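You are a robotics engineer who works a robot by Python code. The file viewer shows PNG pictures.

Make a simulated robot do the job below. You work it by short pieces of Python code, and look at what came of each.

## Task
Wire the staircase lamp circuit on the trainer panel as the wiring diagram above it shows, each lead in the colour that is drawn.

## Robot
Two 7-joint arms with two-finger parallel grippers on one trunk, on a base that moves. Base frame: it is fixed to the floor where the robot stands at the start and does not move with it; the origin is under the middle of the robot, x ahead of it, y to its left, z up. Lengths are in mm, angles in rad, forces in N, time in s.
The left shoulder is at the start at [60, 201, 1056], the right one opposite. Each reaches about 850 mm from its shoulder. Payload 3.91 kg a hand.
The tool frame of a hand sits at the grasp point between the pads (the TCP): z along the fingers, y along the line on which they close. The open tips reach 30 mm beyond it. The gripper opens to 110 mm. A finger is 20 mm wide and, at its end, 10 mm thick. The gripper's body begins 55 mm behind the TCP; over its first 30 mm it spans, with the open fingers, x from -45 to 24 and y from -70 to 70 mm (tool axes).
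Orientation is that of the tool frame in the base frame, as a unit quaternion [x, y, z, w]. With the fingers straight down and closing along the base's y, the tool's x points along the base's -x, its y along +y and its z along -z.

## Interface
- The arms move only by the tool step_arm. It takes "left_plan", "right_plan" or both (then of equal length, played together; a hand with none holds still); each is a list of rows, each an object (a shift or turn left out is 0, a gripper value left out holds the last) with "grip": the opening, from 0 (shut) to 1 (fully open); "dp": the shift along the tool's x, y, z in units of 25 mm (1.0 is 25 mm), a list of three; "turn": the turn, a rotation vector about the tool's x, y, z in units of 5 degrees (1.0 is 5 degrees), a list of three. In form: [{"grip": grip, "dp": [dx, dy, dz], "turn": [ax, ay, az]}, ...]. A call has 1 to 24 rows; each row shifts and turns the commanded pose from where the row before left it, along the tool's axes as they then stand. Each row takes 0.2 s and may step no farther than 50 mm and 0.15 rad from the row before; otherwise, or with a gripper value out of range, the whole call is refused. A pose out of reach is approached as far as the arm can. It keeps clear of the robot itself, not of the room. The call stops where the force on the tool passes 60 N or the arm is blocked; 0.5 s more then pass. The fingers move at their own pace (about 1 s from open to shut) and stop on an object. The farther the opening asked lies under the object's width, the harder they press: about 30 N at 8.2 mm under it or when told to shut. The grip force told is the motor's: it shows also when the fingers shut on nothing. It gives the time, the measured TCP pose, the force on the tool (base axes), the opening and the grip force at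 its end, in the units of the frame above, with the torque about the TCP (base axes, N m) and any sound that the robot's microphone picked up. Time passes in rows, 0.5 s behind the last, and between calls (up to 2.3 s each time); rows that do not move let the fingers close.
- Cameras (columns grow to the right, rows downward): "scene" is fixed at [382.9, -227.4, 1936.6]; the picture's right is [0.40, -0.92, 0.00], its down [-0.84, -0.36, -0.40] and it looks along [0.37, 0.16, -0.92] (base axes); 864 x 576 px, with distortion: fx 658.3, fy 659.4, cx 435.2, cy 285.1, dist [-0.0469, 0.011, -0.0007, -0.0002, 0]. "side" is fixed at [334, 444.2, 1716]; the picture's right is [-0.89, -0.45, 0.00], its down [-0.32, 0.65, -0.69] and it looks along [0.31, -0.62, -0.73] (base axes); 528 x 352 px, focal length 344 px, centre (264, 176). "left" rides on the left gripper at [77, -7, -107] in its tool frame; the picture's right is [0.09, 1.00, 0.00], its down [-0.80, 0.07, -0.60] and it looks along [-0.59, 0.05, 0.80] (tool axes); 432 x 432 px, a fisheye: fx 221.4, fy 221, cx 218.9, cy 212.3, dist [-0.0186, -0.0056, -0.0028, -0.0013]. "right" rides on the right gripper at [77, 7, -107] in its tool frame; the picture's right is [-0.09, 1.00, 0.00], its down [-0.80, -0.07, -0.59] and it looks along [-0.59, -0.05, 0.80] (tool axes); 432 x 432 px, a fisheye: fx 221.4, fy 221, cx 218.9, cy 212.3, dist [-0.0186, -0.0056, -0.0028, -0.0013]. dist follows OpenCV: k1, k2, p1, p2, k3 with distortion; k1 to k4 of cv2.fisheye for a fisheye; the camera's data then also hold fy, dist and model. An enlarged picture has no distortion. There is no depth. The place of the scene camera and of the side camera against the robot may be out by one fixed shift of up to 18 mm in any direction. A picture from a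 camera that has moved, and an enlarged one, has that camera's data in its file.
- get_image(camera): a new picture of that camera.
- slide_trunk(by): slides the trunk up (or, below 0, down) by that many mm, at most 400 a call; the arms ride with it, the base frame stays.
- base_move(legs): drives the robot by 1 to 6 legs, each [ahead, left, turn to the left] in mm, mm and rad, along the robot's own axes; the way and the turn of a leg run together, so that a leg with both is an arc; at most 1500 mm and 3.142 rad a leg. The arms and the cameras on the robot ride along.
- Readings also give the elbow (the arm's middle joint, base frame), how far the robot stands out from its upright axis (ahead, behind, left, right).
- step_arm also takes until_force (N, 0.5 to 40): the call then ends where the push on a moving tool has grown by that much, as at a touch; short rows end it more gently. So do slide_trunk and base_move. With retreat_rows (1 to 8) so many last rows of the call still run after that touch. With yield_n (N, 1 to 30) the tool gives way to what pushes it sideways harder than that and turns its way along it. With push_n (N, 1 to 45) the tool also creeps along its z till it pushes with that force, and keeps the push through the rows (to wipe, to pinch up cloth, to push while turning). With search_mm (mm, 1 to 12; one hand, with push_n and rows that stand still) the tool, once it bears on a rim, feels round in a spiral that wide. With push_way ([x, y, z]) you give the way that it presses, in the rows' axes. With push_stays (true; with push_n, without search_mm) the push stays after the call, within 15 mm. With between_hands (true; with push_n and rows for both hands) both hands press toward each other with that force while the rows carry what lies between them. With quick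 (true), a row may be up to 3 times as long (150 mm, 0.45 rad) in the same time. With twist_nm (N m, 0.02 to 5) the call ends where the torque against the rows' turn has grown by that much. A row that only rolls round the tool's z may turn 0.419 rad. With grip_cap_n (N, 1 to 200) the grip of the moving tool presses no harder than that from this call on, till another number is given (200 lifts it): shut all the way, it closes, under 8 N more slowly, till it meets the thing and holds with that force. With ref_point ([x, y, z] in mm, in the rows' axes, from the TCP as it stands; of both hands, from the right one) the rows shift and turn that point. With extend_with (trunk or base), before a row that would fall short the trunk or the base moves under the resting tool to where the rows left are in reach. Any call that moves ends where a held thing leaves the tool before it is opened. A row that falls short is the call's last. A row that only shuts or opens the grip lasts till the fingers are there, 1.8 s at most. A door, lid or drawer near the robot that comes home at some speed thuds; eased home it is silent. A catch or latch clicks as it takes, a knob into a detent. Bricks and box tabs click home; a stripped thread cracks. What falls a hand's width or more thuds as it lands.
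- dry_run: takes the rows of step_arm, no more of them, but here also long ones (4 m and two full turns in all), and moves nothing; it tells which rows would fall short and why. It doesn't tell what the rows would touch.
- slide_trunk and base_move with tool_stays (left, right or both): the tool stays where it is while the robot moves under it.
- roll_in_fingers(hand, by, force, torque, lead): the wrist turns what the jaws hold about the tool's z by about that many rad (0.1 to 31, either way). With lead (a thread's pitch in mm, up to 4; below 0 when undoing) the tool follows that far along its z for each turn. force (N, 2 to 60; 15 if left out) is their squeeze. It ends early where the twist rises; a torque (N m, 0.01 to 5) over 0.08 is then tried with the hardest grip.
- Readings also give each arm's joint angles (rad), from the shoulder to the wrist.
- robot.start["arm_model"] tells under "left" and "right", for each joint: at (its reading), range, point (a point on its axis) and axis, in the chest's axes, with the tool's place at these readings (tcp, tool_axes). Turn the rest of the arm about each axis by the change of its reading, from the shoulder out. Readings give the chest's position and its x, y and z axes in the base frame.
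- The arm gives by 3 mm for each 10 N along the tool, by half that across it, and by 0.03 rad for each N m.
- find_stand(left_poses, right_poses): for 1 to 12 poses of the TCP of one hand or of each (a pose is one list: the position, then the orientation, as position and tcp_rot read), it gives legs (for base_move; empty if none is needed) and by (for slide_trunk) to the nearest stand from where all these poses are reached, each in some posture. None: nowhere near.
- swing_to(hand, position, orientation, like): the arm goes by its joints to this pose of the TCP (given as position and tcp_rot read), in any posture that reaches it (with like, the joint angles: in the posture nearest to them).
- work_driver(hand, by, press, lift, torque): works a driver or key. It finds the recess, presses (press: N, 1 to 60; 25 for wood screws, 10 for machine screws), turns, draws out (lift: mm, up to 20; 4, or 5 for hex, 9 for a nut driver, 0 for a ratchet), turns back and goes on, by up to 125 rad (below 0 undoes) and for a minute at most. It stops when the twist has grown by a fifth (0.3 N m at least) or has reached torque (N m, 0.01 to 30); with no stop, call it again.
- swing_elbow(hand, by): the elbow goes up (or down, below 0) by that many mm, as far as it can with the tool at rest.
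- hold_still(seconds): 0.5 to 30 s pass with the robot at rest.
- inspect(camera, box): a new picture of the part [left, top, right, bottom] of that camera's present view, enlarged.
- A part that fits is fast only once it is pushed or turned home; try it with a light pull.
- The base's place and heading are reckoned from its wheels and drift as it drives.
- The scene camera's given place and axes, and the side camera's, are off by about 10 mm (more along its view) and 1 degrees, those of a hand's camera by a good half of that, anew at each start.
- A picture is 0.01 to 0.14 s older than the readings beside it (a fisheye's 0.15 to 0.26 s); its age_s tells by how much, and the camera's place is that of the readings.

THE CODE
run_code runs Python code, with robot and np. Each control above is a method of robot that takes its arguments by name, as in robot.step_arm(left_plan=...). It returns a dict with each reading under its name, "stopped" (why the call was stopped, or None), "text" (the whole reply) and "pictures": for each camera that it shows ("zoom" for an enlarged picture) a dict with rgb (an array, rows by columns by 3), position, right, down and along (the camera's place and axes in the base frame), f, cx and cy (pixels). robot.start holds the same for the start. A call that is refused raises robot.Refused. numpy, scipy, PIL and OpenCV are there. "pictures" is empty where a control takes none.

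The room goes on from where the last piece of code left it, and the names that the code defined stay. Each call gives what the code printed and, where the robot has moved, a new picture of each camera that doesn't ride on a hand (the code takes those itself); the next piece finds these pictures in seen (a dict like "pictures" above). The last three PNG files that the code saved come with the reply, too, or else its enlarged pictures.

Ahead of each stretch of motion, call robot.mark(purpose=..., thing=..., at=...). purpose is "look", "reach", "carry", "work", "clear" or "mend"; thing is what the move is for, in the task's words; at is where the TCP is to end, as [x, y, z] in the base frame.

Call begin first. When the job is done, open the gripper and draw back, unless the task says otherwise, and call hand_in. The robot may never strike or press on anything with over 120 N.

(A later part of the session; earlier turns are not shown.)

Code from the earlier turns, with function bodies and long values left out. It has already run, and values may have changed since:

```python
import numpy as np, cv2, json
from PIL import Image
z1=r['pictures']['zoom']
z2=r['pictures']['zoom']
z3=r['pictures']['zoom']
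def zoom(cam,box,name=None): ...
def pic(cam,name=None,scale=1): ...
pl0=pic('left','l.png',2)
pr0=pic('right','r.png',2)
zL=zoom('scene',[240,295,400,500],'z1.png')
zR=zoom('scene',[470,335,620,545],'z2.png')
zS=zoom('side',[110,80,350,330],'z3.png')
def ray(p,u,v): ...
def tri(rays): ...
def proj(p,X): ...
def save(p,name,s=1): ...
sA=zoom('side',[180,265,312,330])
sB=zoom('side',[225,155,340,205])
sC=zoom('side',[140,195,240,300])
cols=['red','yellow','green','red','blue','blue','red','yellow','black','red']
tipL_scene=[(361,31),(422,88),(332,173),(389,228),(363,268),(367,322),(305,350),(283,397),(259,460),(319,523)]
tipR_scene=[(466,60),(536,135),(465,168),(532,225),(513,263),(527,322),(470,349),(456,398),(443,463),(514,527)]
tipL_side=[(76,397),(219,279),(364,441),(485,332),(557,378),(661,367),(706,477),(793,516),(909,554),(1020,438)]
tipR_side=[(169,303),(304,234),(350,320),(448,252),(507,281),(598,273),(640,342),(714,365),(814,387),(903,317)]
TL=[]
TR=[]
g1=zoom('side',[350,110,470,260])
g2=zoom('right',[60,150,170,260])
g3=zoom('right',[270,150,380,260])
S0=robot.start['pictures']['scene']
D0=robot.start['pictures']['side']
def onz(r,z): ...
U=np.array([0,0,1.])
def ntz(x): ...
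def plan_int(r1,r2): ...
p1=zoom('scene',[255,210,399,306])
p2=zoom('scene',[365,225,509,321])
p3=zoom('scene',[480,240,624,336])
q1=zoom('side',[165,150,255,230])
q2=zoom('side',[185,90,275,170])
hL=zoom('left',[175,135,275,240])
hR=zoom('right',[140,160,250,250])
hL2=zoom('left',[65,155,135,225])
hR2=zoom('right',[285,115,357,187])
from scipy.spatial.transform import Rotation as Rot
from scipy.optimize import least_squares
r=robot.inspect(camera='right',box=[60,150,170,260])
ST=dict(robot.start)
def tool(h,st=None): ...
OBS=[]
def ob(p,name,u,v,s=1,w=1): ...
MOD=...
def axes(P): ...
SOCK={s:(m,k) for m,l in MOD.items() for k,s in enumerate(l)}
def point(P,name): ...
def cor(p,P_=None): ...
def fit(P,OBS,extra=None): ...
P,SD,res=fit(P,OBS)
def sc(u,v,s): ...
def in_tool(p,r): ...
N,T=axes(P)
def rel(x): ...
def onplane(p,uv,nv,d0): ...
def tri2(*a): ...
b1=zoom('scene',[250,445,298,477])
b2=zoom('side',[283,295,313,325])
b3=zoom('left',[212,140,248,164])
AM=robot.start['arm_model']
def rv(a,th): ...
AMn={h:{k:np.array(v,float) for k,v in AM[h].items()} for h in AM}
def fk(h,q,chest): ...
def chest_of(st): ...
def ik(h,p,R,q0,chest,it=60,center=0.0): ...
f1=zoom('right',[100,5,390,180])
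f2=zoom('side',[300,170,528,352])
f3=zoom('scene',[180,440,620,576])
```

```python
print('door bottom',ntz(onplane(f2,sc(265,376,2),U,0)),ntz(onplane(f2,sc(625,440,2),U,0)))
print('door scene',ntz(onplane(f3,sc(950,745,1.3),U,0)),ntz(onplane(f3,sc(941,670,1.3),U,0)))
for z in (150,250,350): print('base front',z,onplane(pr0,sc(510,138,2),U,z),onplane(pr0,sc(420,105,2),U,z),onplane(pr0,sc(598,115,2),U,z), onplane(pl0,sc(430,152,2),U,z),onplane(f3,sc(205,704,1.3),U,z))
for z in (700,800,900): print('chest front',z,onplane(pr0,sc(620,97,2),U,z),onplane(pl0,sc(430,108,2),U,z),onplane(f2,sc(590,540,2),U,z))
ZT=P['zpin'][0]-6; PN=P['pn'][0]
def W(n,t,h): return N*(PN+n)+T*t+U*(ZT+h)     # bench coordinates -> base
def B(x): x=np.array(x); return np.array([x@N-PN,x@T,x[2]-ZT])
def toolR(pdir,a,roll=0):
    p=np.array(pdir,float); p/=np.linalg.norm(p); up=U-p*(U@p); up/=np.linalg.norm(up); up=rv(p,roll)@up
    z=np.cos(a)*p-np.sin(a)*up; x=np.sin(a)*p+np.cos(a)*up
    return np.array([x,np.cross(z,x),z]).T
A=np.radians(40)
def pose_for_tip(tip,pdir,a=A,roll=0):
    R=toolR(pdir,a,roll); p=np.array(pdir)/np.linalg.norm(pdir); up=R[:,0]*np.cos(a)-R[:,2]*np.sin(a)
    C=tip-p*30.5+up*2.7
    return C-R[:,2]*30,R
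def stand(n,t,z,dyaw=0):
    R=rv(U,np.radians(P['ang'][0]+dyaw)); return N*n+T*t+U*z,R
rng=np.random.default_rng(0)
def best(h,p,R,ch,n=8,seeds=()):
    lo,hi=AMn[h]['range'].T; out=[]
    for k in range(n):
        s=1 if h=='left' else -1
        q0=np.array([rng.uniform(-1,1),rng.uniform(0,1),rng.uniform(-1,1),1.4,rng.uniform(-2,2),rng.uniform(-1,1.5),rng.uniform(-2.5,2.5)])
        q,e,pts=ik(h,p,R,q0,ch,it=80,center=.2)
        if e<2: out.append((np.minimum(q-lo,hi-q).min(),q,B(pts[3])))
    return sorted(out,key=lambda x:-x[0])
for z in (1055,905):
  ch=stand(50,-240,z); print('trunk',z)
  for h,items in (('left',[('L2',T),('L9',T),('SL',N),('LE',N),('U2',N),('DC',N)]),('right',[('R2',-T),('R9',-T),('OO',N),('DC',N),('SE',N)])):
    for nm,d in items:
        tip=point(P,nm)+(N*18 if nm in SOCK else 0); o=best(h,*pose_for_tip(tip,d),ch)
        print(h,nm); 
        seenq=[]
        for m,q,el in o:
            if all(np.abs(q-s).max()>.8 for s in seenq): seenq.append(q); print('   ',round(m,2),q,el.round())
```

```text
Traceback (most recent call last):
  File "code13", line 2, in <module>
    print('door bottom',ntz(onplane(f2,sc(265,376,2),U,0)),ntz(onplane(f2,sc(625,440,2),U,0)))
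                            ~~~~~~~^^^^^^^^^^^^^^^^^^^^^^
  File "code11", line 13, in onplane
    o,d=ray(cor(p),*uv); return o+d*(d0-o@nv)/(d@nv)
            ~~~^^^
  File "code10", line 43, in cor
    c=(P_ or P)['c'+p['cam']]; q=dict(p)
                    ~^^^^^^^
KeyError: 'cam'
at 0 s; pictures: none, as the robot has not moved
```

```python
def tag(p,cam):
    p['cam']=cam
    if cam in ('left','right'): p['tool']=tool(cam); p['grip']=ST[cam+'_gripper_width']
    return p
def zoom(cam,box,name=None,s=1):
    z=tag(robot.inspect(camera=cam,box=[int(round(b)) for b in box])['pictures']['zoom'],cam)
    if name: save(z,name,s)
    return z
def pic(cam,name=None,s=1):
    p=tag(robot.get_image(camera=cam)['pictures'][cam],cam)
    if name: save(p,name,s)
    return p
tag(f2,'side');tag(f3,'scene');tag(f1,'right')
print('door bottom',ntz(onplane(f2,sc(265,376,2),U,0)),ntz(onplane(f2,sc(625,440,2),U,0)))
print('door scene',ntz(onplane(f3,sc(950,745,1.3),U,0)),ntz(onplane(f3,sc(941,670,1.3),U,0)))
for z in (150,250,350): print('base front',z,onplane(pr0,sc(510,138,2),U,z),onplane(pr0,sc(420,105,2),U,z),onplane(pr0,sc(598,115,2),U,z), onplane(pl0,sc(430,152,2),U,z),onplane(f3,sc(205,704,1.3),U,z))
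for z in (700,800,900): print('chest front',z,onplane(pr0,sc(620,97,2),U,z),onplane(pl0,sc(430,108,2),U,z),onplane(f2,sc(590,540,2),U,z))
ZT=P['zpin'][0]-6; PN=P['pn'][0]
def W(n,t,h): return N*(PN+n)+T*t+U*(ZT+h)     # bench coordinates -> base
def B(x): x=np.array(x); return np.array([x@N-PN,x@T,x[2]-ZT])
def toolR(pdir,a,roll=0):
    p=np.array(pdir,float); p/=np.linalg.norm(p); up=U-p*(U@p); up/=np.linalg.norm(up); up=rv(p,roll)@up
    z=np.cos(a)*p-np.sin(a)*up; x=np.sin(a)*p+np.cos(a)*up
    return np.array([x,np.cross(z,x),z]).T
A=np.radians(40)
def pose_for_tip(tip,pdir,a=A,roll=0):
    R=toolR(pdir,a,roll); p=np.array(pdir)/np.linalg.norm(pdir); up=R[:,0]*np.cos(a)-R[:,2]*np.sin(a)
    C=tip-p*30.5+up*2.7
    return C-R[:,2]*30,R
def stand(n,t,z,dyaw=0):
    R=rv(U,np.radians(P['ang'][0]+dyaw)); return N*n+T*t+U*z,R
rng=np.random.default_rng(0)
def best(h,p,R,ch,n=10):
    lo,hi=AMn[h]['range'].T; out=[]
    for k in range(n):
        q0=np.array([rng.uniform(-1,1),rng.uniform(0,1),rng.uniform(-1,1),1.4,rng.uniform(-2,2),rng.uniform(-1,1.5),rng.uniform(-2.5,2.5)])
        q,e,pts=ik(h,p,R,q0,ch,it=80,center=.2)
        if e<2: out.append((np.minimum(q-lo,hi-q).min(),q,B(pts[3])))
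    return sorted(out,key=lambda x:-x[0])
for z in (1055,855):
  ch=stand(50,-240,z); print('trunk',z)
  for h,items in (('left',[('L2',T),('L9',T),('SL',N),('LE',N),('U2',N),('DC',N)]),('right',[('R2',-T),('R9',-T),('OO',N),('DC',N),('SE',N)])):
    for nm,d in items:
        tip=point(P,nm)+(N*18 if nm in SOCK else 0); o=best(h,*pose_for_tip(tip,d),ch)
        print(h,nm); 
        seenq=[]
        for m,q,el in o:
            if all(np.abs(q-s).max()>.8 for s in seenq): seenq.append(q); print('   ',round(m,2),q,el.round())
```

```text
door bottom [ 326.84 -635.2     0.  ] [-156.98 -636.47    0.  ]
door scene [ 332.68 -634.15    0.  ] [ 404.55 -618.74    0.  ]
base front 150 [238.02  -6.08 150.  ] [ 131.8  -230.76  150.  ] [158.95 238.31 150.  ] [241.02  12.22 150.  ] [221.3  178.96 150.  ]
base front 250 [238.82 -20.6  250.  ] [ 141.34 -226.78  250.  ] [166.26 203.68 250.  ] [239.64  14.17 250.  ] [231.11 156.22 250.  ]
base front 350 [239.62 -35.12 350.  ] [ 150.89 -222.81  350.  ] [173.57 169.04 350.  ] [238.26  16.13 350.  ] [240.93 133.47 350.  ]
chest front 700 [164.67  84.58 700.  ] [163.76  17.32 700.  ] [ 157.03 -106.6   700.  ]
chest front 800 [177.16  44.42 800.  ] [172.68  20.11 800.  ] [175.81 -51.08 800.  ]
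chest front 900 [189.66   4.26 900.  ] [181.59  22.9  900.  ] [194.6    4.44 900.  ]
trunk 1055
left L2
    0.7 [-0.44  1.36 -0.38  1.12 -0.82  1.28 -0.8 ] [-335. -146.  376.]
    0.57 [-0.29  1.32 -0.09  1.12  2.06 -1.41  2.43] [-320.  -98.  371.]
left L9
    0.78 [-0.89  1.22 -0.45  1.87 -0.64  0.99 -0.41] [-434. -231.  453.]
    0.27 [-0.89  1.22 -0.45  1.87  2.5  -1.    2.73] [-433. -230.  453.]
left SL
    1.05 [-0.67  0.82 -0.99  1.6   1.41  0.28  1.91] [-441. -103.  530.]
    1.05 [ 0.04  0.59  0.11  1.6   1.7  -0.31  1.14] [-445.   65.  521.]
    1.05 [-0.71  0.87 -1.07  1.6  -1.65 -0.34 -1.26] [-438. -120.  523.]
    1.02 [ 0.32  0.65  0.53  1.6  -1.63  0.49 -1.98] [-441.  115.  491.]
left LE
    1.01 [ 0.33  0.92  0.46  1.65  0.87 -0.54  1.74] [-380.  115.  423.]
    0.82 [-0.67  1.24 -1.11  1.65 -0.85 -0.49 -1.79] [-383. -187.  431.]
    0.6 [ 0.43  0.97  0.62  1.65 -2.26  0.62 -1.52] [-381.  137.  401.]
    0.58 [-0.68  1.27 -1.14  1.65  2.28  0.52  1.4 ] [-383. -195.  424.]
left U2
    0.88 [-0.52  1.18 -0.03  1.31 -1.7   0.58 -1.29] [-362. -139.  434.]
    0.87 [-0.38  1.19  0.2   1.31  1.3  -0.72  1.8 ] [-342. -103.  417.]
    0.12 [-1.11  1.65 -1.29  1.31  1.43  0.36  2.88] [-484. -332.  337.]
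left DC
    0.44 [-0.71  1.62  0.14  0.52 -1.31  0.87 -1.78] [-378. -251.  321.]
    0.43 [-0.66  1.63  0.36  0.52  1.59 -0.93  1.37] [-366. -239.  311.]
    0.15 [-1.01  1.9  -1.69  0.52 -2.17 -0.79  0.77] [-463. -330.  248.]
right R2
    0.72 [-0.42  1.34 -0.36  1.13 -0.85  1.28 -0.8 ] [-333. -341.  377.]
    0.57 [-0.29  1.31 -0.11  1.13  2.06 -1.4   2.43] [-320. -383.  372.]
right R9
    0.62 [-0.69  1.13 -0.5   2.03 -0.94  0.85 -0.3 ] [-399. -307.  463.]
    0.6 [-1.07  1.46 -0.97  2.03 -0.09  0.57 -1.02] [-473. -176.  396.]
    0.34 [-0.85  1.22 -0.68  2.03  2.42 -0.72  2.66] [-423. -258.  450.]
    0.03 [ 2.08 -1.44  2.19  2.03 -0.15  0.58 -0.97] [-469. -182.  401.]
right OO
    1.06 [-0.6   0.8  -1.02  1.59 -1.68 -0.35 -1.33] [-433. -392.  528.]
    1.06 [-0.51  0.72 -0.84  1.59  1.29  0.24  1.88] [-439. -425.  536.]
    1.06 [ 0.2   0.58  0.23  1.59  1.75 -0.3   1.  ] [-453. -573.  513.]
    0.9 [ 0.42  0.63  0.55  1.59 -1.55  0.44 -2.1 ] [-452. -610.  489.]
right DC
    1.01 [ 0.54  0.93  0.62  1.64  0.88 -0.52  1.56] [-401. -640.  403.]
    0.83 [-0.58  1.23 -1.15  1.64 -0.9  -0.58 -1.8 ] [-367. -317.  427.]
    0.61 [ 0.54  0.93  0.62  1.64 -2.26  0.52 -1.58] [-401. -641.  402.]
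    0.6 [-0.54  1.16 -1.06  1.64  2.26  0.52  1.25] [-368. -338.  442.]
right SE
    0.94 [-0.68  1.12 -0.01  1.03 -1.18  0.77 -1.81] [-398. -311.  464.]
    0.92 [-0.52  1.14  0.32  1.03  1.66 -0.92  1.38] [-367. -344.  445.]
    0.44 [-1.17  1.62 -1.58  1.03 -2.02 -0.74  0.2 ] [-501. -143.  350.]
trunk 855
left L2
    0.6 [-0.76  1.13 -0.85  1.12 -0.44  1.41 -1.25] [-412. -187.  267.]
left L9
    0.7 [-1.32  0.87 -0.92  1.87 -0.42  1.31 -0.93] [-571. -200.  350.]
    0.38 [-1.04  0.7  -0.5   1.87  2.48 -1.46  2.46] [-524. -126.  367.]
    0.35 [ 1.66 -1.11  1.91  1.87 -0.14  1.23 -1.22] [-606. -271.  304.]
left SL
    0.95 [ 0.44  0.63  1.13  1.22  1.81 -1.06  0.61] [-453.  135.  287.]
    0.85 [-0.89  0.97 -1.72  1.22 -1.94 -0.98 -0.65] [-458. -177.  313.]
    0.5 [-0.9   0.94 -1.68  1.22  1.15  0.95  2.51] [-463. -171.  320.]
    0.46 [ 0.42  0.61  1.09  1.22 -1.3   1.03 -2.54] [-457.  132.  292.]
left LE
    1.14 [ 0.41  0.65  0.85  1.51  1.63 -0.75  0.96] [-446.  131.  284.]
    0.81 [ 0.33  0.61  0.71  1.51 -1.43  0.68 -2.19] [-452.  116.  300.]
    0.76 [-0.9   0.97 -1.4   1.51  1.32  0.59  2.24] [-461. -179.  314.]
left U2
    1.1 [-0.42  0.91  0.36  1.17 -1.39  0.91 -1.9 ] [-390.  -70.  292.]
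    1.07 [-0.39  0.92  0.42  1.17  1.7  -0.94  1.25] [-384.  -64.  287.]
left DC
right R2
    0.66 [-0.83  1.24 -1.13  1.13 -0.19  1.35 -1.4 ] [-419. -255.  243.]
    0.4 [-0.45  0.97 -0.19  1.13  2.18 -1.61  2.14] [-382. -392.  280.]
right R9
    0.62 [-0.93  0.54 -0.59  2.03 -0.85  1.34 -0.73] [-530. -411.  380.]
    0.53 [-1.01  0.57 -0.71  2.03  2.34 -1.29  2.37] [-537. -393.  380.]
    0.32 [-1.35  1.74 -1.89  2.03 -2.52 -1.14  0.96] [-561. -116.  119.]
right OO
    0.97 [ 0.52  0.6   1.13  1.2   1.89 -1.01  0.51] [-468. -626.  289.]
    0.86 [-0.82  0.93 -1.7   1.2  -1.92 -1.   -0.72] [-449. -324.  318.]
    0.56 [-0.83  0.88 -1.63  1.2   1.14  0.95  2.45] [-457. -334.  328.]
    0.39 [ 0.55  0.65  1.24  1.2  -1.34  1.07 -2.61] [-460. -634.  276.]
right DC
    1.12 [ 0.51  0.61  0.83  1.51  1.75 -0.66  0.82] [-465. -624.  289.]
    1.1 [-0.81  0.96 -1.45  1.51 -1.73 -0.67 -1.03] [-444. -319.  312.]
    0.86 [-0.79  0.87 -1.33  1.51  1.28  0.57  2.15] [-452. -343.  328.]
    0.67 [ 0.48  0.59  0.78  1.51 -1.37  0.64 -2.33] [-467. -619.  294.]
right SE
    0.43 [-0.7   1.09  0.26  0.47 -1.09  1.22 -2.33] [-405. -312.  273.]
    0.43 [-0.59  1.16  0.87  0.47  1.49 -1.35  0.83] [-376. -326.  246.]
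at 0 s; pictures: none, as the robot has not moved
```

```python
for a,b in (((385,45),(216,76)),((765,92),(620,92))):
    x,e=tri([ray(cor(pr0),*sc(*a,2)),ray(cor(pl0),*sc(*b,2))]); print('chest corner',x,e)
print('table2 corner',B(tri([ray(cor(pr0),*sc(651,151,2)),ray(cor(pl0),*sc(484,170,2))])[0]))
def ikb(h,p,R,ch,q0,elbow_t=None):
    # IK with soft preferences: joint margins, wrist off the singularity, elbow off the door
    lo,hi=AMn[h]['range'].T
    def f(q):
        x,Rx,pts,ax=fk(h,q,ch); u=(q-(lo+hi)/2)/((hi-lo)/2)
        return np.r_[(p-x),300*Rot.from_matrix(R@Rx.T).as_rotvec(),u**4*2,max(0,.5-q[5])*4,max(0,-520-pts[3]@T)*.1]
    s=least_squares(f,q0,bounds=(lo+.01,hi-.01)); x,Rx,pts,ax=fk(h,s.x,ch)
    return s.x,np.linalg.norm(s.fun[:6]),B(pts[3])
def yawd(d,deg): return rv(U,np.radians(deg))@d
q0=np.array([-.45,1.15,-.2,1.3,-1.3,.8,-1.3])
for st in ((40,-200,1055,0),(40,-200,1000,0),(20,-190,1030,-14.6)):
    ch=stand(*st); print('STAND',st)
    for h,items in (('left',[('L1',yawd(T,-20),0),('L2',T,0),('L9',T,0),('SL',N,0),('LE',N,0),('U2',N,0),('FO',N,0),('OO',N,-20)]),('right',[('R0',yawd(-T,25),0),('R2',-T,0),('R9',-T,0),('OI',N,0),('OI',N,-20),('D2',N,0),('D2',N,-20),('DC',N,-20),('D1',N,0),('FI',N,0),('UC',N,0),('SE',N,0)])):
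        for nm,d,ro in items:
            tip=point(P,nm)+(N*18 if nm in SOCK else 0); q,e,el=ikb(h,*pose_for_tip(tip,d,A,np.radians(ro)),ch,q0)
            print('  ',h,nm,ro,q,round(e,1),el.round())
print(B(rv(N,np.radians(-20))@U*100+W(0,0,0)))
```

```text
chest corner [ 120.45 -232.59  866.02] [1.0152963436354234, 1.0152963436354399]
chest corner [124.09 225.62 880.09] [3.9702082400633003, 3.970208240063289]
table2 corner [-477.44   29.38  -11.6 ]
STAND (40, -200, 1055, 0)
   left L1 0 [-0.53  1.46 -0.37  0.94 -0.89  1.2  -1.  ] 0.0 [-353. -145.  352.]
   left L2 0 [-0.55  1.46 -0.53  0.98 -0.6   1.32 -0.9 ] 0.0 [-356. -150.  354.]
   left L9 0 [-0.92  1.26 -0.41  1.75 -0.58  1.09 -0.44] 0.0 [-448. -203.  444.]
   left SL 0 [ 0.14  0.67  0.38  1.56 -1.59  0.49 -1.91] 0.0 [-435.  119.  498.]
   left LE 0 [-0.55  1.07 -0.74  1.6  -0.43 -0.23 -2.43] 0.1 [-392.  -89.  466.]
   left U2 0 [-0.67  1.28 -0.23  1.15 -1.37  0.5  -1.45] 0.0 [-391. -155.  420.]
   left FO 0 [-0.66  1.26  0.14  0.8  -1.25  0.9  -1.89] 0.0 [-390. -148.  426.]
   left OO -20 [-0.76  1.51  0.16  0.35 -1.03  0.82 -1.86] 0.0 [-398. -209.  358.]
   right R0 0 [-0.35  1.27 -0.38  1.24 -1.17  0.93 -0.95] 0.0 [-340. -331.  392.]
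   right R2 0 [-0.43  1.35 -0.53  1.13 -0.73  1.17 -0.9 ] 0.0 [-343. -297.  375.]
   right R9 0 [-0.6   1.1  -0.54  2.04 -1.06  0.81 -0.3 ] 0.0 [-395. -295.  464.]
   right OI 0 [ 0.14  0.6   0.14  1.55 -1.27  0.27 -2.23] 0.0 [-456. -521.  514.]
   right OI -20 [-0.05  0.64  0.02  1.57 -1.67  0.49 -2.  ] 0.0 [-442. -485.  518.]
   right D2 0 [-0.26  0.93 -0.57  1.6  -0.56 -0.25 -2.58] 0.1 [-382. -404.  474.]
   right D2 -20 [ 0.08  0.9   0.09  1.6  -2.24  0.59 -1.46] 0.0 [-379. -492.  450.]
   right DC -20 [ 0.19  0.88  0.13  1.6  -2.3   0.54 -1.48] 0.0 [-388. -520.  447.]
   right D1 0 [-0.4   0.99 -0.66  1.61 -0.49 -0.25 -2.52] 0.1 [-384. -360.  472.]
   right FI 0 [-0.03  0.69  0.25  1.55 -1.57  0.5  -1.83] 0.0 [-427. -484.  506.]
   right UC 0 [-0.36  1.06 -0.04  1.46 -1.93  0.49 -1.18] 0.0 [-367. -359.  450.]
   right SE 0 [-0.57  1.06  0.08  1.12 -1.31  0.75 -1.78] 0.0 [-396. -309.  471.]
STAND (40, -200, 1000, 0)
   left L1 0 [-0.62  1.38 -0.51  0.99 -0.74  1.19 -1.11] 0.0 [-374. -158.  332.]
   left L2 0 [-0.65  1.39 -0.68  1.02 -0.46  1.33 -1.02] 0.0 [-378. -166.  329.]
   left L9 0 [-1.06  1.17 -0.56  1.79 -0.45  1.13 -0.61] 0.0 [-491. -207.  422.]
   left SL 0 [ 0.27  0.65  0.66  1.49 -1.48  0.67 -2.12] 0.0 [-445.  145.  438.]
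   left LE 0 [ 0.1   0.82  0.31  1.6  -1.97  0.49 -1.51] 0.0 [-398.  104.  413.]
   left U2 0 [-0.65  1.18 -0.14  1.15 -1.3   0.58 -1.61] 0.0 [-396. -132.  392.]
   left FO 0 [-0.66  1.22  0.24  0.7  -1.24  1.01 -2.01] 0.0 [-393. -142.  380.]
   left OO -20 [-0.79  1.56  0.23  0.09 -0.97  0.96 -2.06] 0.8 [-407. -223.  293.]
   right R0 0 [-0.45  1.18 -0.49  1.28 -1.02  0.91 -1.07] 0.0 [-362. -318.  373.]
   right R2 0 [-0.54  1.29 -0.69  1.17 -0.58  1.17 -1.03] 0.0 [-365. -276.  351.]
   right R9 0 [-0.77  0.99 -0.71  2.09 -0.89  0.8  -0.53] 0.0 [-442. -280.  448.]
   right OI 0 [ 0.13  0.52  0.19  1.48 -0.96  0.38 -2.54] 0.0 [-476. -521.  473.]
   right OI -20 [ 0.07  0.57  0.26  1.51 -1.51  0.63 -2.26] 0.0 [-461. -511.  467.]
   right D2 0 [-0.28  0.79 -0.52  1.6  -0.78 -0.12 -2.42] 0.1 [-412. -420.  450.]
   right D2 -20 [-0.05  0.78 -0.03  1.61 -2.03  0.49 -1.6 ] 0.0 [-406. -472.  434.]
   right DC -20 [ 0.13  0.76  0.12  1.6  -2.08  0.49 -1.68] 0.0 [-413. -514.  425.]
   right D1 0 [-0.43  0.85 -0.62  1.61 -0.7  -0.12 -2.37] 0.1 [-412. -378.  450.]
   right FI 0 [ 0.1   0.66  0.53  1.48 -1.46  0.67 -2.05] 0.0 [-437. -513.  448.]
   right UC 0 [-0.39  0.96 -0.03  1.46 -1.7   0.49 -1.41] 0.0 [-388. -369.  424.]
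   right SE 0 [-0.52  1.01  0.25  1.04 -1.32  0.89 -1.91] 0.0 [-396. -329.  423.]
STAND (20, -190, 1030, -14.6)
   left L1 0 [-0.42  1.29 -0.55  1.16 -0.78  1.1  -0.99] 0.0 [-350. -173.  367.]
   left L2 0 [-0.44  1.31 -0.7   1.19 -0.5   1.22 -0.92] 0.0 [-353. -180.  365.]
   left L9 0 [-0.84  1.15 -0.59  1.88 -0.48  1.04 -0.5 ] 0.0 [-458. -225.  443.]
   left SL 0 [ 0.46  0.48  0.47  1.66 -1.53  0.5  -1.95] 0.0 [-438.  118.  493.]
   left LE 0 [ 0.58  0.79  0.58  1.72 -2.2   0.63 -1.42] 0.0 [-368.  138.  413.]
   left U2 0 [-0.51  1.1  -0.31  1.32 -1.43  0.5  -1.36] 0.0 [-382. -158.  430.]
   left FO 0 [-0.48  1.06  0.07  0.97 -1.25  0.9  -1.82] 0.0 [-379. -143.  438.]
   left OO -20 [-0.54  1.26  0.11  0.65 -1.15  0.79 -1.69] 0.0 [-377. -195.  388.]
   right R0 0 [-0.47  1.45 -0.24  0.83 -1.11  1.07 -1.23] 0.0 [-394. -350.  325.]
   right R2 0 [-0.54  1.56 -0.47  0.66 -0.7   1.38 -1.13] 0.0 [-395. -315.  299.]
   right R9 0 [-0.77  1.14 -0.51  1.81 -0.93  0.91 -0.58] 0.0 [-464. -306.  440.]
   right OI 0 [-0.07  0.86  0.28  1.18 -0.97  0.45 -2.64] 0.0 [-484. -521.  449.]
   right OI -20 [-0.12  0.9   0.35  1.2  -1.52  0.66 -2.4 ] 0.0 [-472. -507.  442.]
   right D2 0 [-0.03  1.05  0.22  1.26 -1.62  0.27 -2.  ] 0.0 [-445. -521.  396.]
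   right D2 -20 [-0.2   1.08  0.08  1.27 -1.86  0.48 -1.88] 0.0 [-432. -472.  404.]
   right DC -20 [-0.07  1.07  0.18  1.26 -1.9   0.47 -1.95] 0.0 [-439. -509.  395.]
   right D1 0 [-0.02  1.09  0.36  1.27 -1.77  0.4  -1.9 ] 0.0 [-438. -521.  384.]
   right FI 0 [-0.12  0.99  0.58  1.17 -1.47  0.69 -2.21] 0.0 [-453. -500.  422.]
   right UC 0 [-0.49  1.24  0.11  1.11 -1.55  0.49 -1.72] 0.0 [-417. -369.  390.]
   right SE 0 [-0.68  1.32  0.39  0.66 -1.31  0.9  -2.15] 0.0 [-427. -305.  383.]
[-0.   34.2  93.97]
at 0 s; pictures: none, as the robot has not moved
```

```python
import time
LOG=[]
def upd(r,show=True):
    for k,v in r.items():
        if k not in ('pictures',): ST[k]=v
    LOG.append({k:v for k,v in r.items() if k!='pictures'})
    return r
ch=stand(45,-195,1055,-7)
for h,nm,d,ro in (('left','OO',N,-25),('right','R0',yawd(-T,25),0),('right','R2',-T,0),('right','DC',N,-20),('left','L2',T,0)):
    tip=point(P,nm)+(N*18 if nm in SOCK else 0); q,e,el=ikb(h,*pose_for_tip(tip,d,A,np.radians(ro)),ch,q0); print(h,nm,q,round(e,1),el.round())
goal=ch[0][:2]; th=np.radians(P['ang'][0]-7); x0=np.array(ST['robot x, y, heading'])
dth=th-x0[2]; d=rv(U,-x0[2])[:2,:2]@(goal-x0[:2])
V=np.array([[np.sin(dth),-(1-np.cos(dth))],[1-np.cos(dth),np.sin(dth)]])/dth
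v=np.linalg.solve(V,d); print(goal,th,v,dth)
robot.mark(purpose='reach',thing='the leads in front of the trainer panel',at=(ch[0]*[1,1,0]+ch[1]@np.array(ST['right_position'])).round().tolist())
r=upd(robot.base_move(legs=[[float(v[0]),float(v[1]),float(dth)]])); print(r['text'])
```

```text
left OO [-0.66  1.3   0.05  0.72 -1.13  0.65 -1.54] 0.0 [-379. -190.  412.]
right R0 [-0.41  1.34 -0.31  1.14 -1.18  0.97 -1.  ] 0.0 [-353. -341.  379.]
right R2 [-0.5   1.42 -0.48  1.02 -0.75  1.22 -0.94] 0.0 [-355. -306.  361.]
right DC [ 0.07  0.96  0.15  1.51 -2.23  0.52 -1.58] 0.0 [-400. -520.  436.]
left L2 [-0.5   1.38 -0.58  1.15 -0.59  1.24 -0.85] 0.0 [-340. -163.  375.]
[  92.67 -177.38] 0.13248186592062194 [  80.37 -180.81] 0.13048186592062194
clock: 1.9
left_position: [388.3, -91.0, 1267.9]
left_tcp_rot: [-0.067, 0.998, 0.001, -0.001]
left_wrist_force: [-0.5, -0.3, -1.3]
left_wrist_torque: [-0.01, 0.02, -0.02]
left_gripper_width: 109.9
left_gripper_force: 0.1
left_joint angles: [-0.909, 0.206, -0.045, 1.346, -0.223, 1.854, 0.829]
left_elbow: [158.4, 102.4, 1386.1]
right_position: [438.9, -321.3, 1257.9]
right_tcp_rot: [-0.066, 0.998, 0.0, -0.002]
right_wrist_force: [1.5, -0.9, 0.6]
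right_wrist_torque: [-0.03, -0.01, -0.02]
right_gripper_width: 110.1
right_gripper_force: 0.1
right_joint angles: [0.22, -0.021, 0.719, 1.45, -0.305, 1.866, 0.433]
right_elbow: [183.5, -479.6, 1373.6]
trunk travel left (down, up): [-500.0, 90.0]
robot x, y, heading: [87.6, -176.9, 0.129]
stands out: [376.0, 287.0, 341.0, 393.0]
chest position: [92.8, -173.4, 1055.1]
chest axes: [[0.9912, 0.1326, -0.0012], [-0.1326, 0.9912, 0.0007], [0.0013, -0.0005, 1.0]]
at 2 s; pictures: scene, side
```

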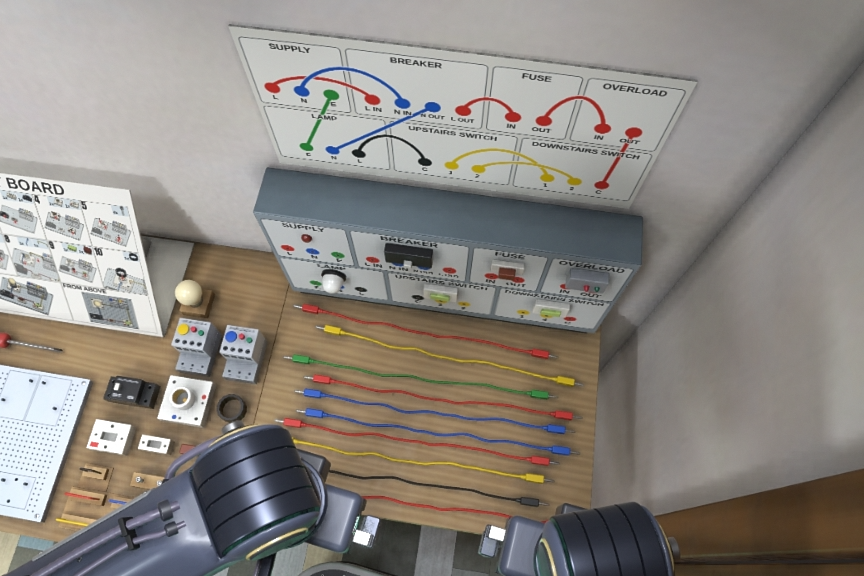

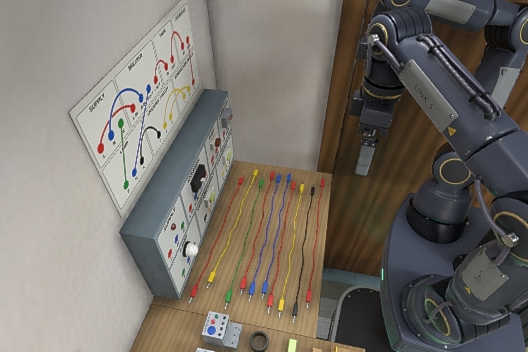

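```python
from scipy.spatial import ConvexHull
from scipy.ndimage import map_coordinates, gaussian_filter
print({k:seen['scene'][k] for k in ('position','along')})
def projn(p,X):
    X=np.asarray(X,float)-p['position']; c=np.stack([X@p['right'],X@p['down'],X@p['along']],-1)
    return np.stack([p['cx']+p['f']*c[...,0]/c[...,2],p['cy']+p['f']*c[...,1]/c[...,2]],-1)
FULL={'scene':S0,'side':D0,'left':pl0,'right':pr0}
def fullcam(cam):
    p=dict(FULL[cam])
    if cam in ('left','right'):
        t0,R0=p['tool']; t1,R1=tool(cam); M=R1@R0.T
        p['position']=t1+M@(p['position']-t0)
        for k in ('right','down','along'): p[k]=M@p[k]
        p['tool']=(t1,R1)
    return p
def look(cam,X,half=None,mm=None):
    c=cor(fullcam(cam)); uv=proj(c,X); H,Wd=c['rgb'].shape[:2]
    if half is None: half=max(36 if H==Wd else 20,mm*c['f']/np.linalg.norm(X-c['position']))
    hw=half*Wd/H; u=np.clip(uv[0],hw,Wd-hw); v=np.clip(uv[1],half,H-half)
    return zoom(cam,[u-hw,v-half,u+hw,v+half])
def member(rgb,col):
    a=gaussian_filter(rgb.astype(float),(.7,.7,0))+1; r,g,b=a[...,0],a[...,1],a[...,2]
    s=r+g+b
    if col=='red': return (r-g)/s*1.0            # wood ~.08, red ~.45
    if col=='green': return (g-r)/s
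    if col=='blue': return (b-r)/s
    if col=='yellow': return (g+r-2*b)/s/2
    if col=='black': return (b-r)/s*1.5-np.log(s)*.12
_sp=np.random.default_rng(1).normal(size=(150,3)); _sp/=np.linalg.norm(_sp,axis=1)[:,None]; _sp=np.r_[_sp,np.eye(3),-np.eye(3)]
RB=1.2
BOX=np.concatenate([np.array([s,y,z])+RB*_sp for s in (-RB,-30+RB) for y in (-6+RB,6-RB) for z in (-6+RB,6-RB)])
_c=np.array([[0,np.cos(a),np.sin(a)] for a in np.linspace(0,2*np.pi,16,endpoint=False)])
PIN=np.r_[_c*2,_c*2+[16,0,0],_c*1+[18,0,0]]; TAIL=np.r_[_c*3.6+[-30,0,0],_c*3.6+[-45,0,0]]
def finger_hulls(h,pose=None,w=None):
    t,R=pose or tool(h); w=ST[h+'_gripper_width'] if w is None else w; out=[]
    for s in (-1,1):
        for (z0,z1,th) in ((10,31,10.5),(-55,17,16)):
            out.append(np.array([t+R@np.array([x,s*(w/2+y),z]) for x in (-10.7,10.7) for y in (-.3,th) for z in (z0,z1)]))
    out.append(np.array([t+R@np.array([x,y,z]) for x in (-45,25) for y in (-66,66) for z in (-54,-100)]))
    return out
def plugR(pdir,roll=0):
    p=np.array(pdir,float)/np.linalg.norm(pdir); up=U-p*(U@p); up/=np.linalg.norm(up); up=rv(p,roll)@up
    return np.array([p,np.cross(up,p),up]).T
def hullmask(c,X,shape,dil=0):
    m=np.zeros(shape,np.uint8); X=X[(X-c['position'])@c['along']>3]
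    if len(X)>2: cv2.fillConvexPoly(m,cv2.convexHull(np.clip(projn(c,X),-2e4,2e4).round().astype(np.int32)),1)
    return cv2.dilate(m,np.ones((2*dil+1,2*dil+1),np.uint8)) if dil else m
def fit_plug(pics,col,F,R,dofs='nty',occ=(),coarse=True,prior=None,wid=(2.5,1.5,1.,.7)):
    # F: centre of the plug's front face, R: its axes. dofs in the plug's own axes: t along, n across, z up, y yaw, p pitch, r roll
    F=np.array(F,float); R=R.copy(); cs=[cor(p) for p in pics]; ms=[member(p['rgb'],col) for p in pics]
    idx=['tnzrpy'.index(d) for d in dofs]; F0,R0=F.copy(),R.copy()
    def mv(x,F,R):
        v=np.zeros(6); v[idx]=x; Rn=R@Rot.from_rotvec(np.radians(v[3:])).as_matrix(); ctr=F-15*R[:,0]+R@v[:3]
        return ctr+15*Rn[:,0],Rn
    oc=[]
    for c,m in zip(cs,ms):
        o=np.zeros(m.shape,np.uint8)
        for X in occ: o|=hullmask(c,X,m.shape,2)
        oc.append(o)
    if coarse:
        c,m=cs[0],ms[0]; k=c['f']/((F-c['position'])@c['along']); t=hullmask(c,F+BOX@R.T,m.shape).astype(np.float32)
        ring=cv2.dilate(t,np.ones((int(5*k)|1,)*2,np.uint8))-t; ker=t/t.sum()-ring/ring.sum(); rad=int(coarse*k if coarse is not True else 10*k)
        mp=np.pad(m.astype(np.float32),rad,mode='edge'); cc=cv2.matchTemplate(mp,ker,cv2.TM_CCORR); dv,du=np.array(np.unravel_index(cc.argmax(),cc.shape))-rad
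        ctr=F-15*R[:,0]; o,d=ray(c,*(projn(c,ctr)+[du,dv])); F=F+(o+d*((ctr-o)@R[:,2])/(d@R[:,2]))-ctr
    for w in wid:
        data=[]
        for c,m,o in zip(cs,ms,oc):
            k=c['f']/((F-c['position'])@c['along']); uv=projn(c,F+BOX@R.T); hv=ConvexHull(uv).vertices; ex=o|hullmask(c,F+PIN@R.T,m.shape,int(.7*k)+1)|hullmask(c,F+TAIL@R.T,m.shape,int(.5*k)+1)
            for a,b in zip(hv,np.roll(hv,-1)):
                L=np.linalg.norm(uv[b]-uv[a]); nn=int(L/(.6*k))
                if nn<1: continue
                tn=(uv[b]-uv[a])/L; nr=np.array([tn[1],-tn[0]])
                for s in (np.arange(nn)+.5)/nn:
                    X=BOX[a]*(1-s)+BOX[b]*s; q=projn(c,F+R@X)
                    if not(3<q[0]<m.shape[1]-4 and 3<q[1]<m.shape[0]-4) or ex[int(q[1]),int(q[0])]: continue
                    ss=np.arange(-w*k-2,w*k+2,.25); pr=map_coordinates(m,[q[1]+ss*nr[1],q[0]+ss*nr[0]],order=1,mode='nearest')
                    g=-np.gradient(gaussian_filter(pr,3)); j=g.argmax()
                    if g[j]>.002 and 1<j<len(ss)-2: data.append((c,X,q+ss[j]*nr,nr,k))
        def f(x):
            Fn,Rn=mv(x,F,R); r=[(projn(c,Fn+Rn@X)-q)@nr/k/.25 for c,X,q,nr,k in data]
            dv=np.r_[R0.T@((Fn-15*Rn[:,0])-(F0-15*R0[:,0])),np.degrees(Rot.from_matrix(R0.T@Rn).as_rotvec())]
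            return np.r_[r,dv/np.array(prior or [30,30,30,30,30,30])]
        s=least_squares(f,np.zeros(len(idx)),loss='cauchy'); F,R=mv(s.x,F,R)
    rr=s.fun[:-6]*.25
    return F,R,dict(n=len(data),med=round(float(np.median(np.abs(rr))),2),bias=round(float(np.median(rr)),2),pts=data)
def overlay(p,F=None,R=None,info=None,pts=(),s=1,hulls=()):
    c=cor(p); im=cv2.resize(p['rgb'],None,fx=s,fy=s,interpolation=cv2.INTER_CUBIC) if s!=1 else p['rgb'].copy()
    T_=lambda uv:(((np.asarray(uv)+.5)*s-.5)*16).round().astype(np.int32)
    hs=list(hulls)+([F+BOX@R.T,F+PIN@R.T] if F is not None else [])
    for X in hs:
        X=X[(X-c['position'])@c['along']>3]; uv=np.clip(projn(c,X),-1500,1500)
        if len(uv)>2: cv2.polylines(im,[T_(uv[ConvexHull(uv).vertices])],True,(0,255,255),1,cv2.LINE_AA,4)
    for X in pts: cv2.circle(im,tuple(int(v) for v in T_(projn(c,X))),32,(255,0,255),-1,cv2.LINE_AA,4)
    return im
def sheet(ims,name,ncol=None,h=None):
    h=h or max(i.shape[0] for i in ims); ims=[cv2.resize(i,(int(i.shape[1]*h/i.shape[0]),h),interpolation=cv2.INTER_AREA) for i in ims]; ncol=ncol or len(ims)
    rows=[np.concatenate(ims[k:k+ncol],1) for k in range(0,len(ims),ncol)]; wmax=max(r.shape[1] for r in rows)
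    Image.fromarray(np.concatenate([np.pad(r,((0,0),(0,wmax-r.shape[1]),(0,0))) for r in rows],0)).save(name)
def plug0(nm):
    i=int(nm[1]); d=point(P,nm)-point(P,('R' if nm[0]=='L' else 'L')+nm[1]); R=plugR(d); return point(P,nm)-18*R[:,0],R
pl1=pic('left');pr1=pic('right')
ims=[]
for nm in ('L0','R0','L2','R8'):
    F,R=plug0(nm); z=look('scene',F-10*R[:,0],mm=30); F2,R2,inf=fit_plug([z],cols[int(nm[1])],F,R); print(nm,B(F),B(F2),np.degrees(np.arctan2(R2[:,0]@N,abs(R2[:,0]@T))),inf['n'],inf['med'],inf['bias']); ims.append(overlay(z,F2,R2))
sheet(ims,'z1.png',2,330); sheet([pl1['rgb'],pr1['rgb']],'z2.png',2,600)
```

```text
{'position': array([ 382.9, -227.4, 1936.6]), 'along': array([ 0.37,  0.16, -0.92])}
L0 [-23.58 -13.59   6.  ] [-22.44 -12.56   6.  ] 4.554885346920377 110 0.32 0.32
R0 [ -46.13 -463.3     6.  ] [ -46.43 -463.57    6.  ] -3.0750442503592454 111 0.33 0.33
L2 [-119.84  -18.19    6.  ] [-119.09  -17.38    6.  ] 1.156706536022342 111 0.29 0.29
R8 [-298.86 -468.97    6.  ] [-299.46 -468.64    6.  ] 0.15097575039366262 70 0.08 0.06
at 2 s; pictures: z1.png, z2.png
```

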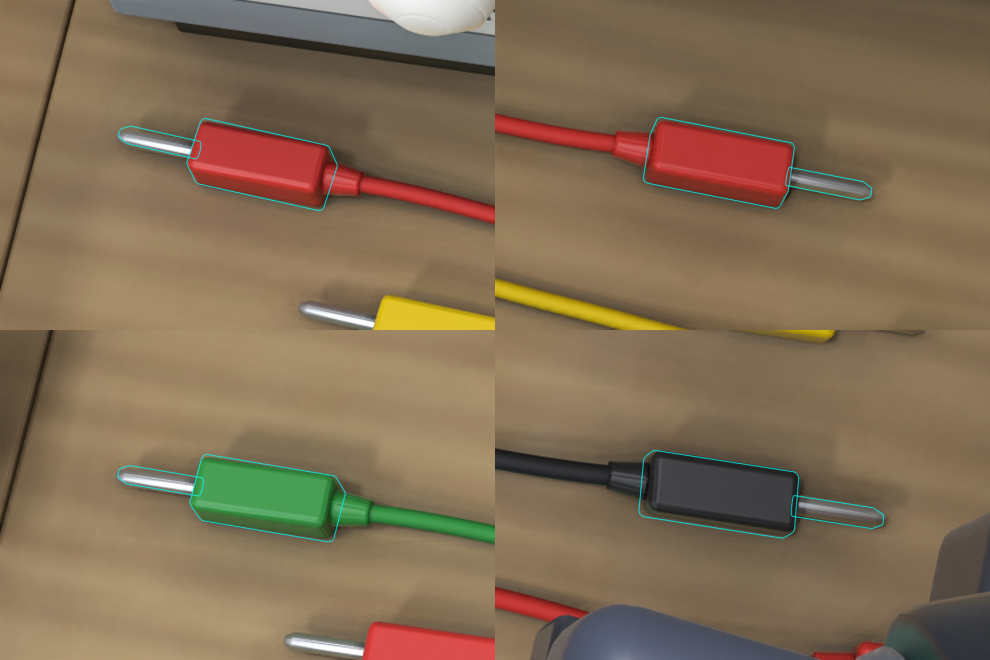

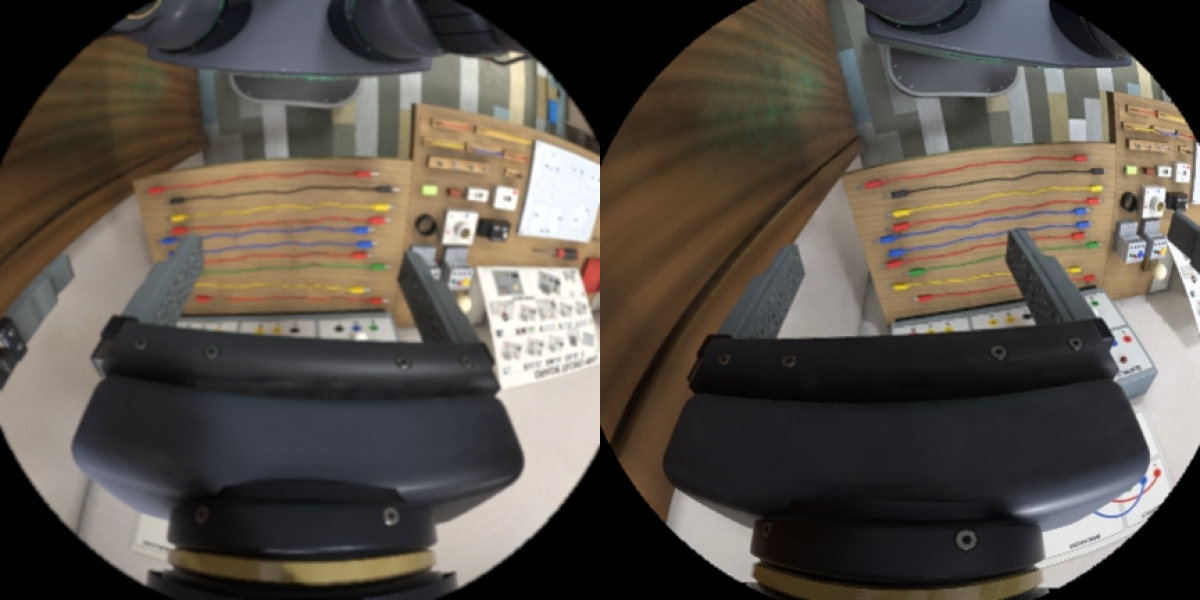

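```python
SCOL=dict(SL='red',SN='blue',SE='green',BLI='red',BNI='blue',BNO='blue',BLO='red',FI='red',FO='red',OI='red',OO='red',LE='green',LN='blue',LL='black',UC='black',U1='yellow',U2='yellow',D1='yellow',D2='yellow',DC='red')
def rectify(p,X0,half=20,k=8):
    c=cor(p); g=(np.arange(2*half*k+1)/k-half); a,b=np.meshgrid(g,g)
    uv=projn(c,X0-a[...,None]*T-b[...,None]*U).astype(np.float32)
    return cv2.remap(p['rgb'],uv[...,0],uv[...,1],cv2.INTER_CUBIC,borderMode=cv2.BORDER_CONSTANT)
def fit_sock(p,nm,rad=8,R0=10.5):
    X0=point(P,nm); k=8; half=int(rad+14); im=rectify(p,X0,half,k); col=SCOL[nm]
    lum=gaussian_filter(im.astype(float),(1.2,1.2,0)); bg=np.median(lum.reshape(-1,3)[lum.sum(2).ravel()>30],axis=0); q=lum/bg
    m={'red':q[...,0]-q[...,1],'green':q[...,1]-q[...,0],'blue':q[...,2]-q[...,0],'yellow':(q[...,0]+q[...,1])/2-q[...,2],'black':1-q.mean(2)}[col]
    lo=q.mean(2) if col=='black' else q[...,{'red':1,'green':0,'blue':0,'yellow':2}[col]]
    yy,xx=np.mgrid[-13*k:13*k+1,-13*k:13*k+1]/k; rr=np.hypot(xx,yy); t=((rr<R0)&(rr>4)).astype(np.float32); ring=((rr>R0)&(rr<12.5)).astype(np.float32)
    cc=cv2.matchTemplate(np.clip(m,0,.8).astype(np.float32),t/t.sum()-ring/ring.sum(),cv2.TM_CCORR); j,i=np.unravel_index(cc.argmax(),cc.shape); c0=np.array([i+13*k,j+13*k],float); r0=R0*k
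    for w in (2.5,1.2):
        E=[]
        for a in np.linspace(0,2*np.pi,120,endpoint=False):
            d=np.array([np.cos(a),np.sin(a)]); ss=np.arange(r0-w*k,r0+w*k,.25); xy=[c0[1]+ss*d[1],c0[0]+ss*d[0]]
            pr=map_coordinates(lo,xy,order=1,mode='nearest'); mm=map_coordinates(m,xy,order=1,mode='nearest')
            g=np.gradient(gaussian_filter(pr,4)); j=g.argmax()
            if 2<j<len(ss)-3 and mm[0]>.15 and mm[-1]<(.3 if col=='black' else .12) and pr[-1]>.6 and pr[-1]-pr[0]>.25: E.append(c0+ss[j]*d)
        E=np.array(E)
        if len(E)<30: return None
        s=least_squares(lambda x:np.r_[(np.linalg.norm(E-x[:2],axis=1)-x[2])/(.12*k),(x[2]-R0*k)/(.3*k)],np.r_[c0,r0],loss='cauchy'); c0=s.x[:2]; r0=s.x[2]
    off=(c0-half*k)/k; X=X0-off[0]*T-off[1]*U; med=float(np.median(np.abs(s.fun))*.12)
    vis=im.copy(); cv2.circle(vis,tuple(int(v*16) for v in c0),int(r0*16),(0,255,255),1,cv2.LINE_AA,4)
    return dict(X=X,d=B(X)[1:]-B(X0)[1:],r=r0/k,n=len(E),med=med,uv=projn(cor(p),X),vis=vis,p=p,nm=nm)
ims=[]; SK=[]
for cam,names in (('scene',['SL','SN','SE','BLI','BLO','FI','FO','LE','LL','UC','U2','D1','DC']),('side',['SL','SN','SE','BLI','BNI','FI','FO','OI','LE','UC','D1']),('right',['U2','UC','D1','D2','DC','LE','SL']),('left',['U2','U1','UC','LL','LN','LE'])):
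    for nm in names:
        o=fit_sock(look(cam,point(P,nm),mm=30),nm,rad=10)
        if o: print(cam,nm,o['d'],round(o['r'],2),o['n'],round(o['med'],2)); ims.append(o['vis']); SK.append(o)
        else: print(cam,nm,None)
sheet(ims,'z1.png',10,120)
FC={}
for h in ('left','right'):
    t,R=tool(h)
    for s in (-1,1): FC[h,s]=look(h,t+R@np.array([0,s*55,28]),half=24)
sheet([overlay(FC[h,s],pts=[tool(h)[0]+tool(h)[1]@np.array([x,s*55,30]) for x in (-10,10)]) for h in ('left','right') for s in (-1,1)],'z2.png',2)
```

```text
scene SL [-0.26  0.51] 10.51 120 0.04
scene SN [-0.2   0.46] 10.51 120 0.02
scene SE [-0.2   0.59] 10.5 120 0.04
scene BLI [-0.13  0.42] 10.51 120 0.02
scene BLO [0.01 0.55] 10.51 120 0.04
scene FI [-0.04  0.44] 10.51 101 0.02
scene FO [0.01 0.46] 10.51 90 0.02
scene LE [-0.3   0.37] 10.49 120 0.04
scene LL [-0.14  0.37] 10.52 120 0.04
scene UC [-0.11  0.55] 10.52 120 0.04
scene U2 [0.06 0.59] 10.5 120 0.02
scene D1 [-0.16  0.68] 10.49 120 0.02
scene DC [0.09 0.67] 10.49 118 0.04
side SL [-0.19 -0.2 ] 10.48 120 0.05
side SN [-0.14 -0.21] 10.48 120 0.05
side SE [-0.06 -0.18] 10.47 120 0.05
side BLI [-0.07 -0.16] 10.49 120 0.07
side BNI [-0.02 -0.16] 10.51 95 0.07
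side FI [-0.13 -0.15] 10.47 118 0.08
side FO [-0.12 -0.13] 10.53 98 0.12
side OI [ 0.02 -0.02] 10.52 117 0.12
side LE [-0.11  0.13] 10.47 120 0.08
side UC [0.28 0.21] 10.47 120 0.08
side D1 [0.18 0.22] 10.44 59 0.06
right U2 [ 1.77 -1.56] 10.35 120 0.1
right UC [ 1.49 -1.96] 10.37 105 0.08
right D1 [ 1.61 -0.88] 10.37 78 0.07
right D2 [ 1.75 -0.76] 10.4 65 0.08
right DC None
right LE [ 1.33 -2.43] 10.41 120 0.08
right SL [ 2.17 -2.27] 10.42 70 0.04
left U2 [ 2.   -1.81] 10.22 97 0.12
left U1 [ 1.98 -1.79] 10.22 120 0.11
left UC [ 1.88 -1.88] 10.24 120 0.09
left LL [ 1.87 -1.79] 10.25 120 0.1
left LN [ 1.69 -1.88] 10.28 118 0.09
left LE [ 1.54 -2.09] 10.3 120 0.1
at 2 s; pictures: z1.png, z2.png
```

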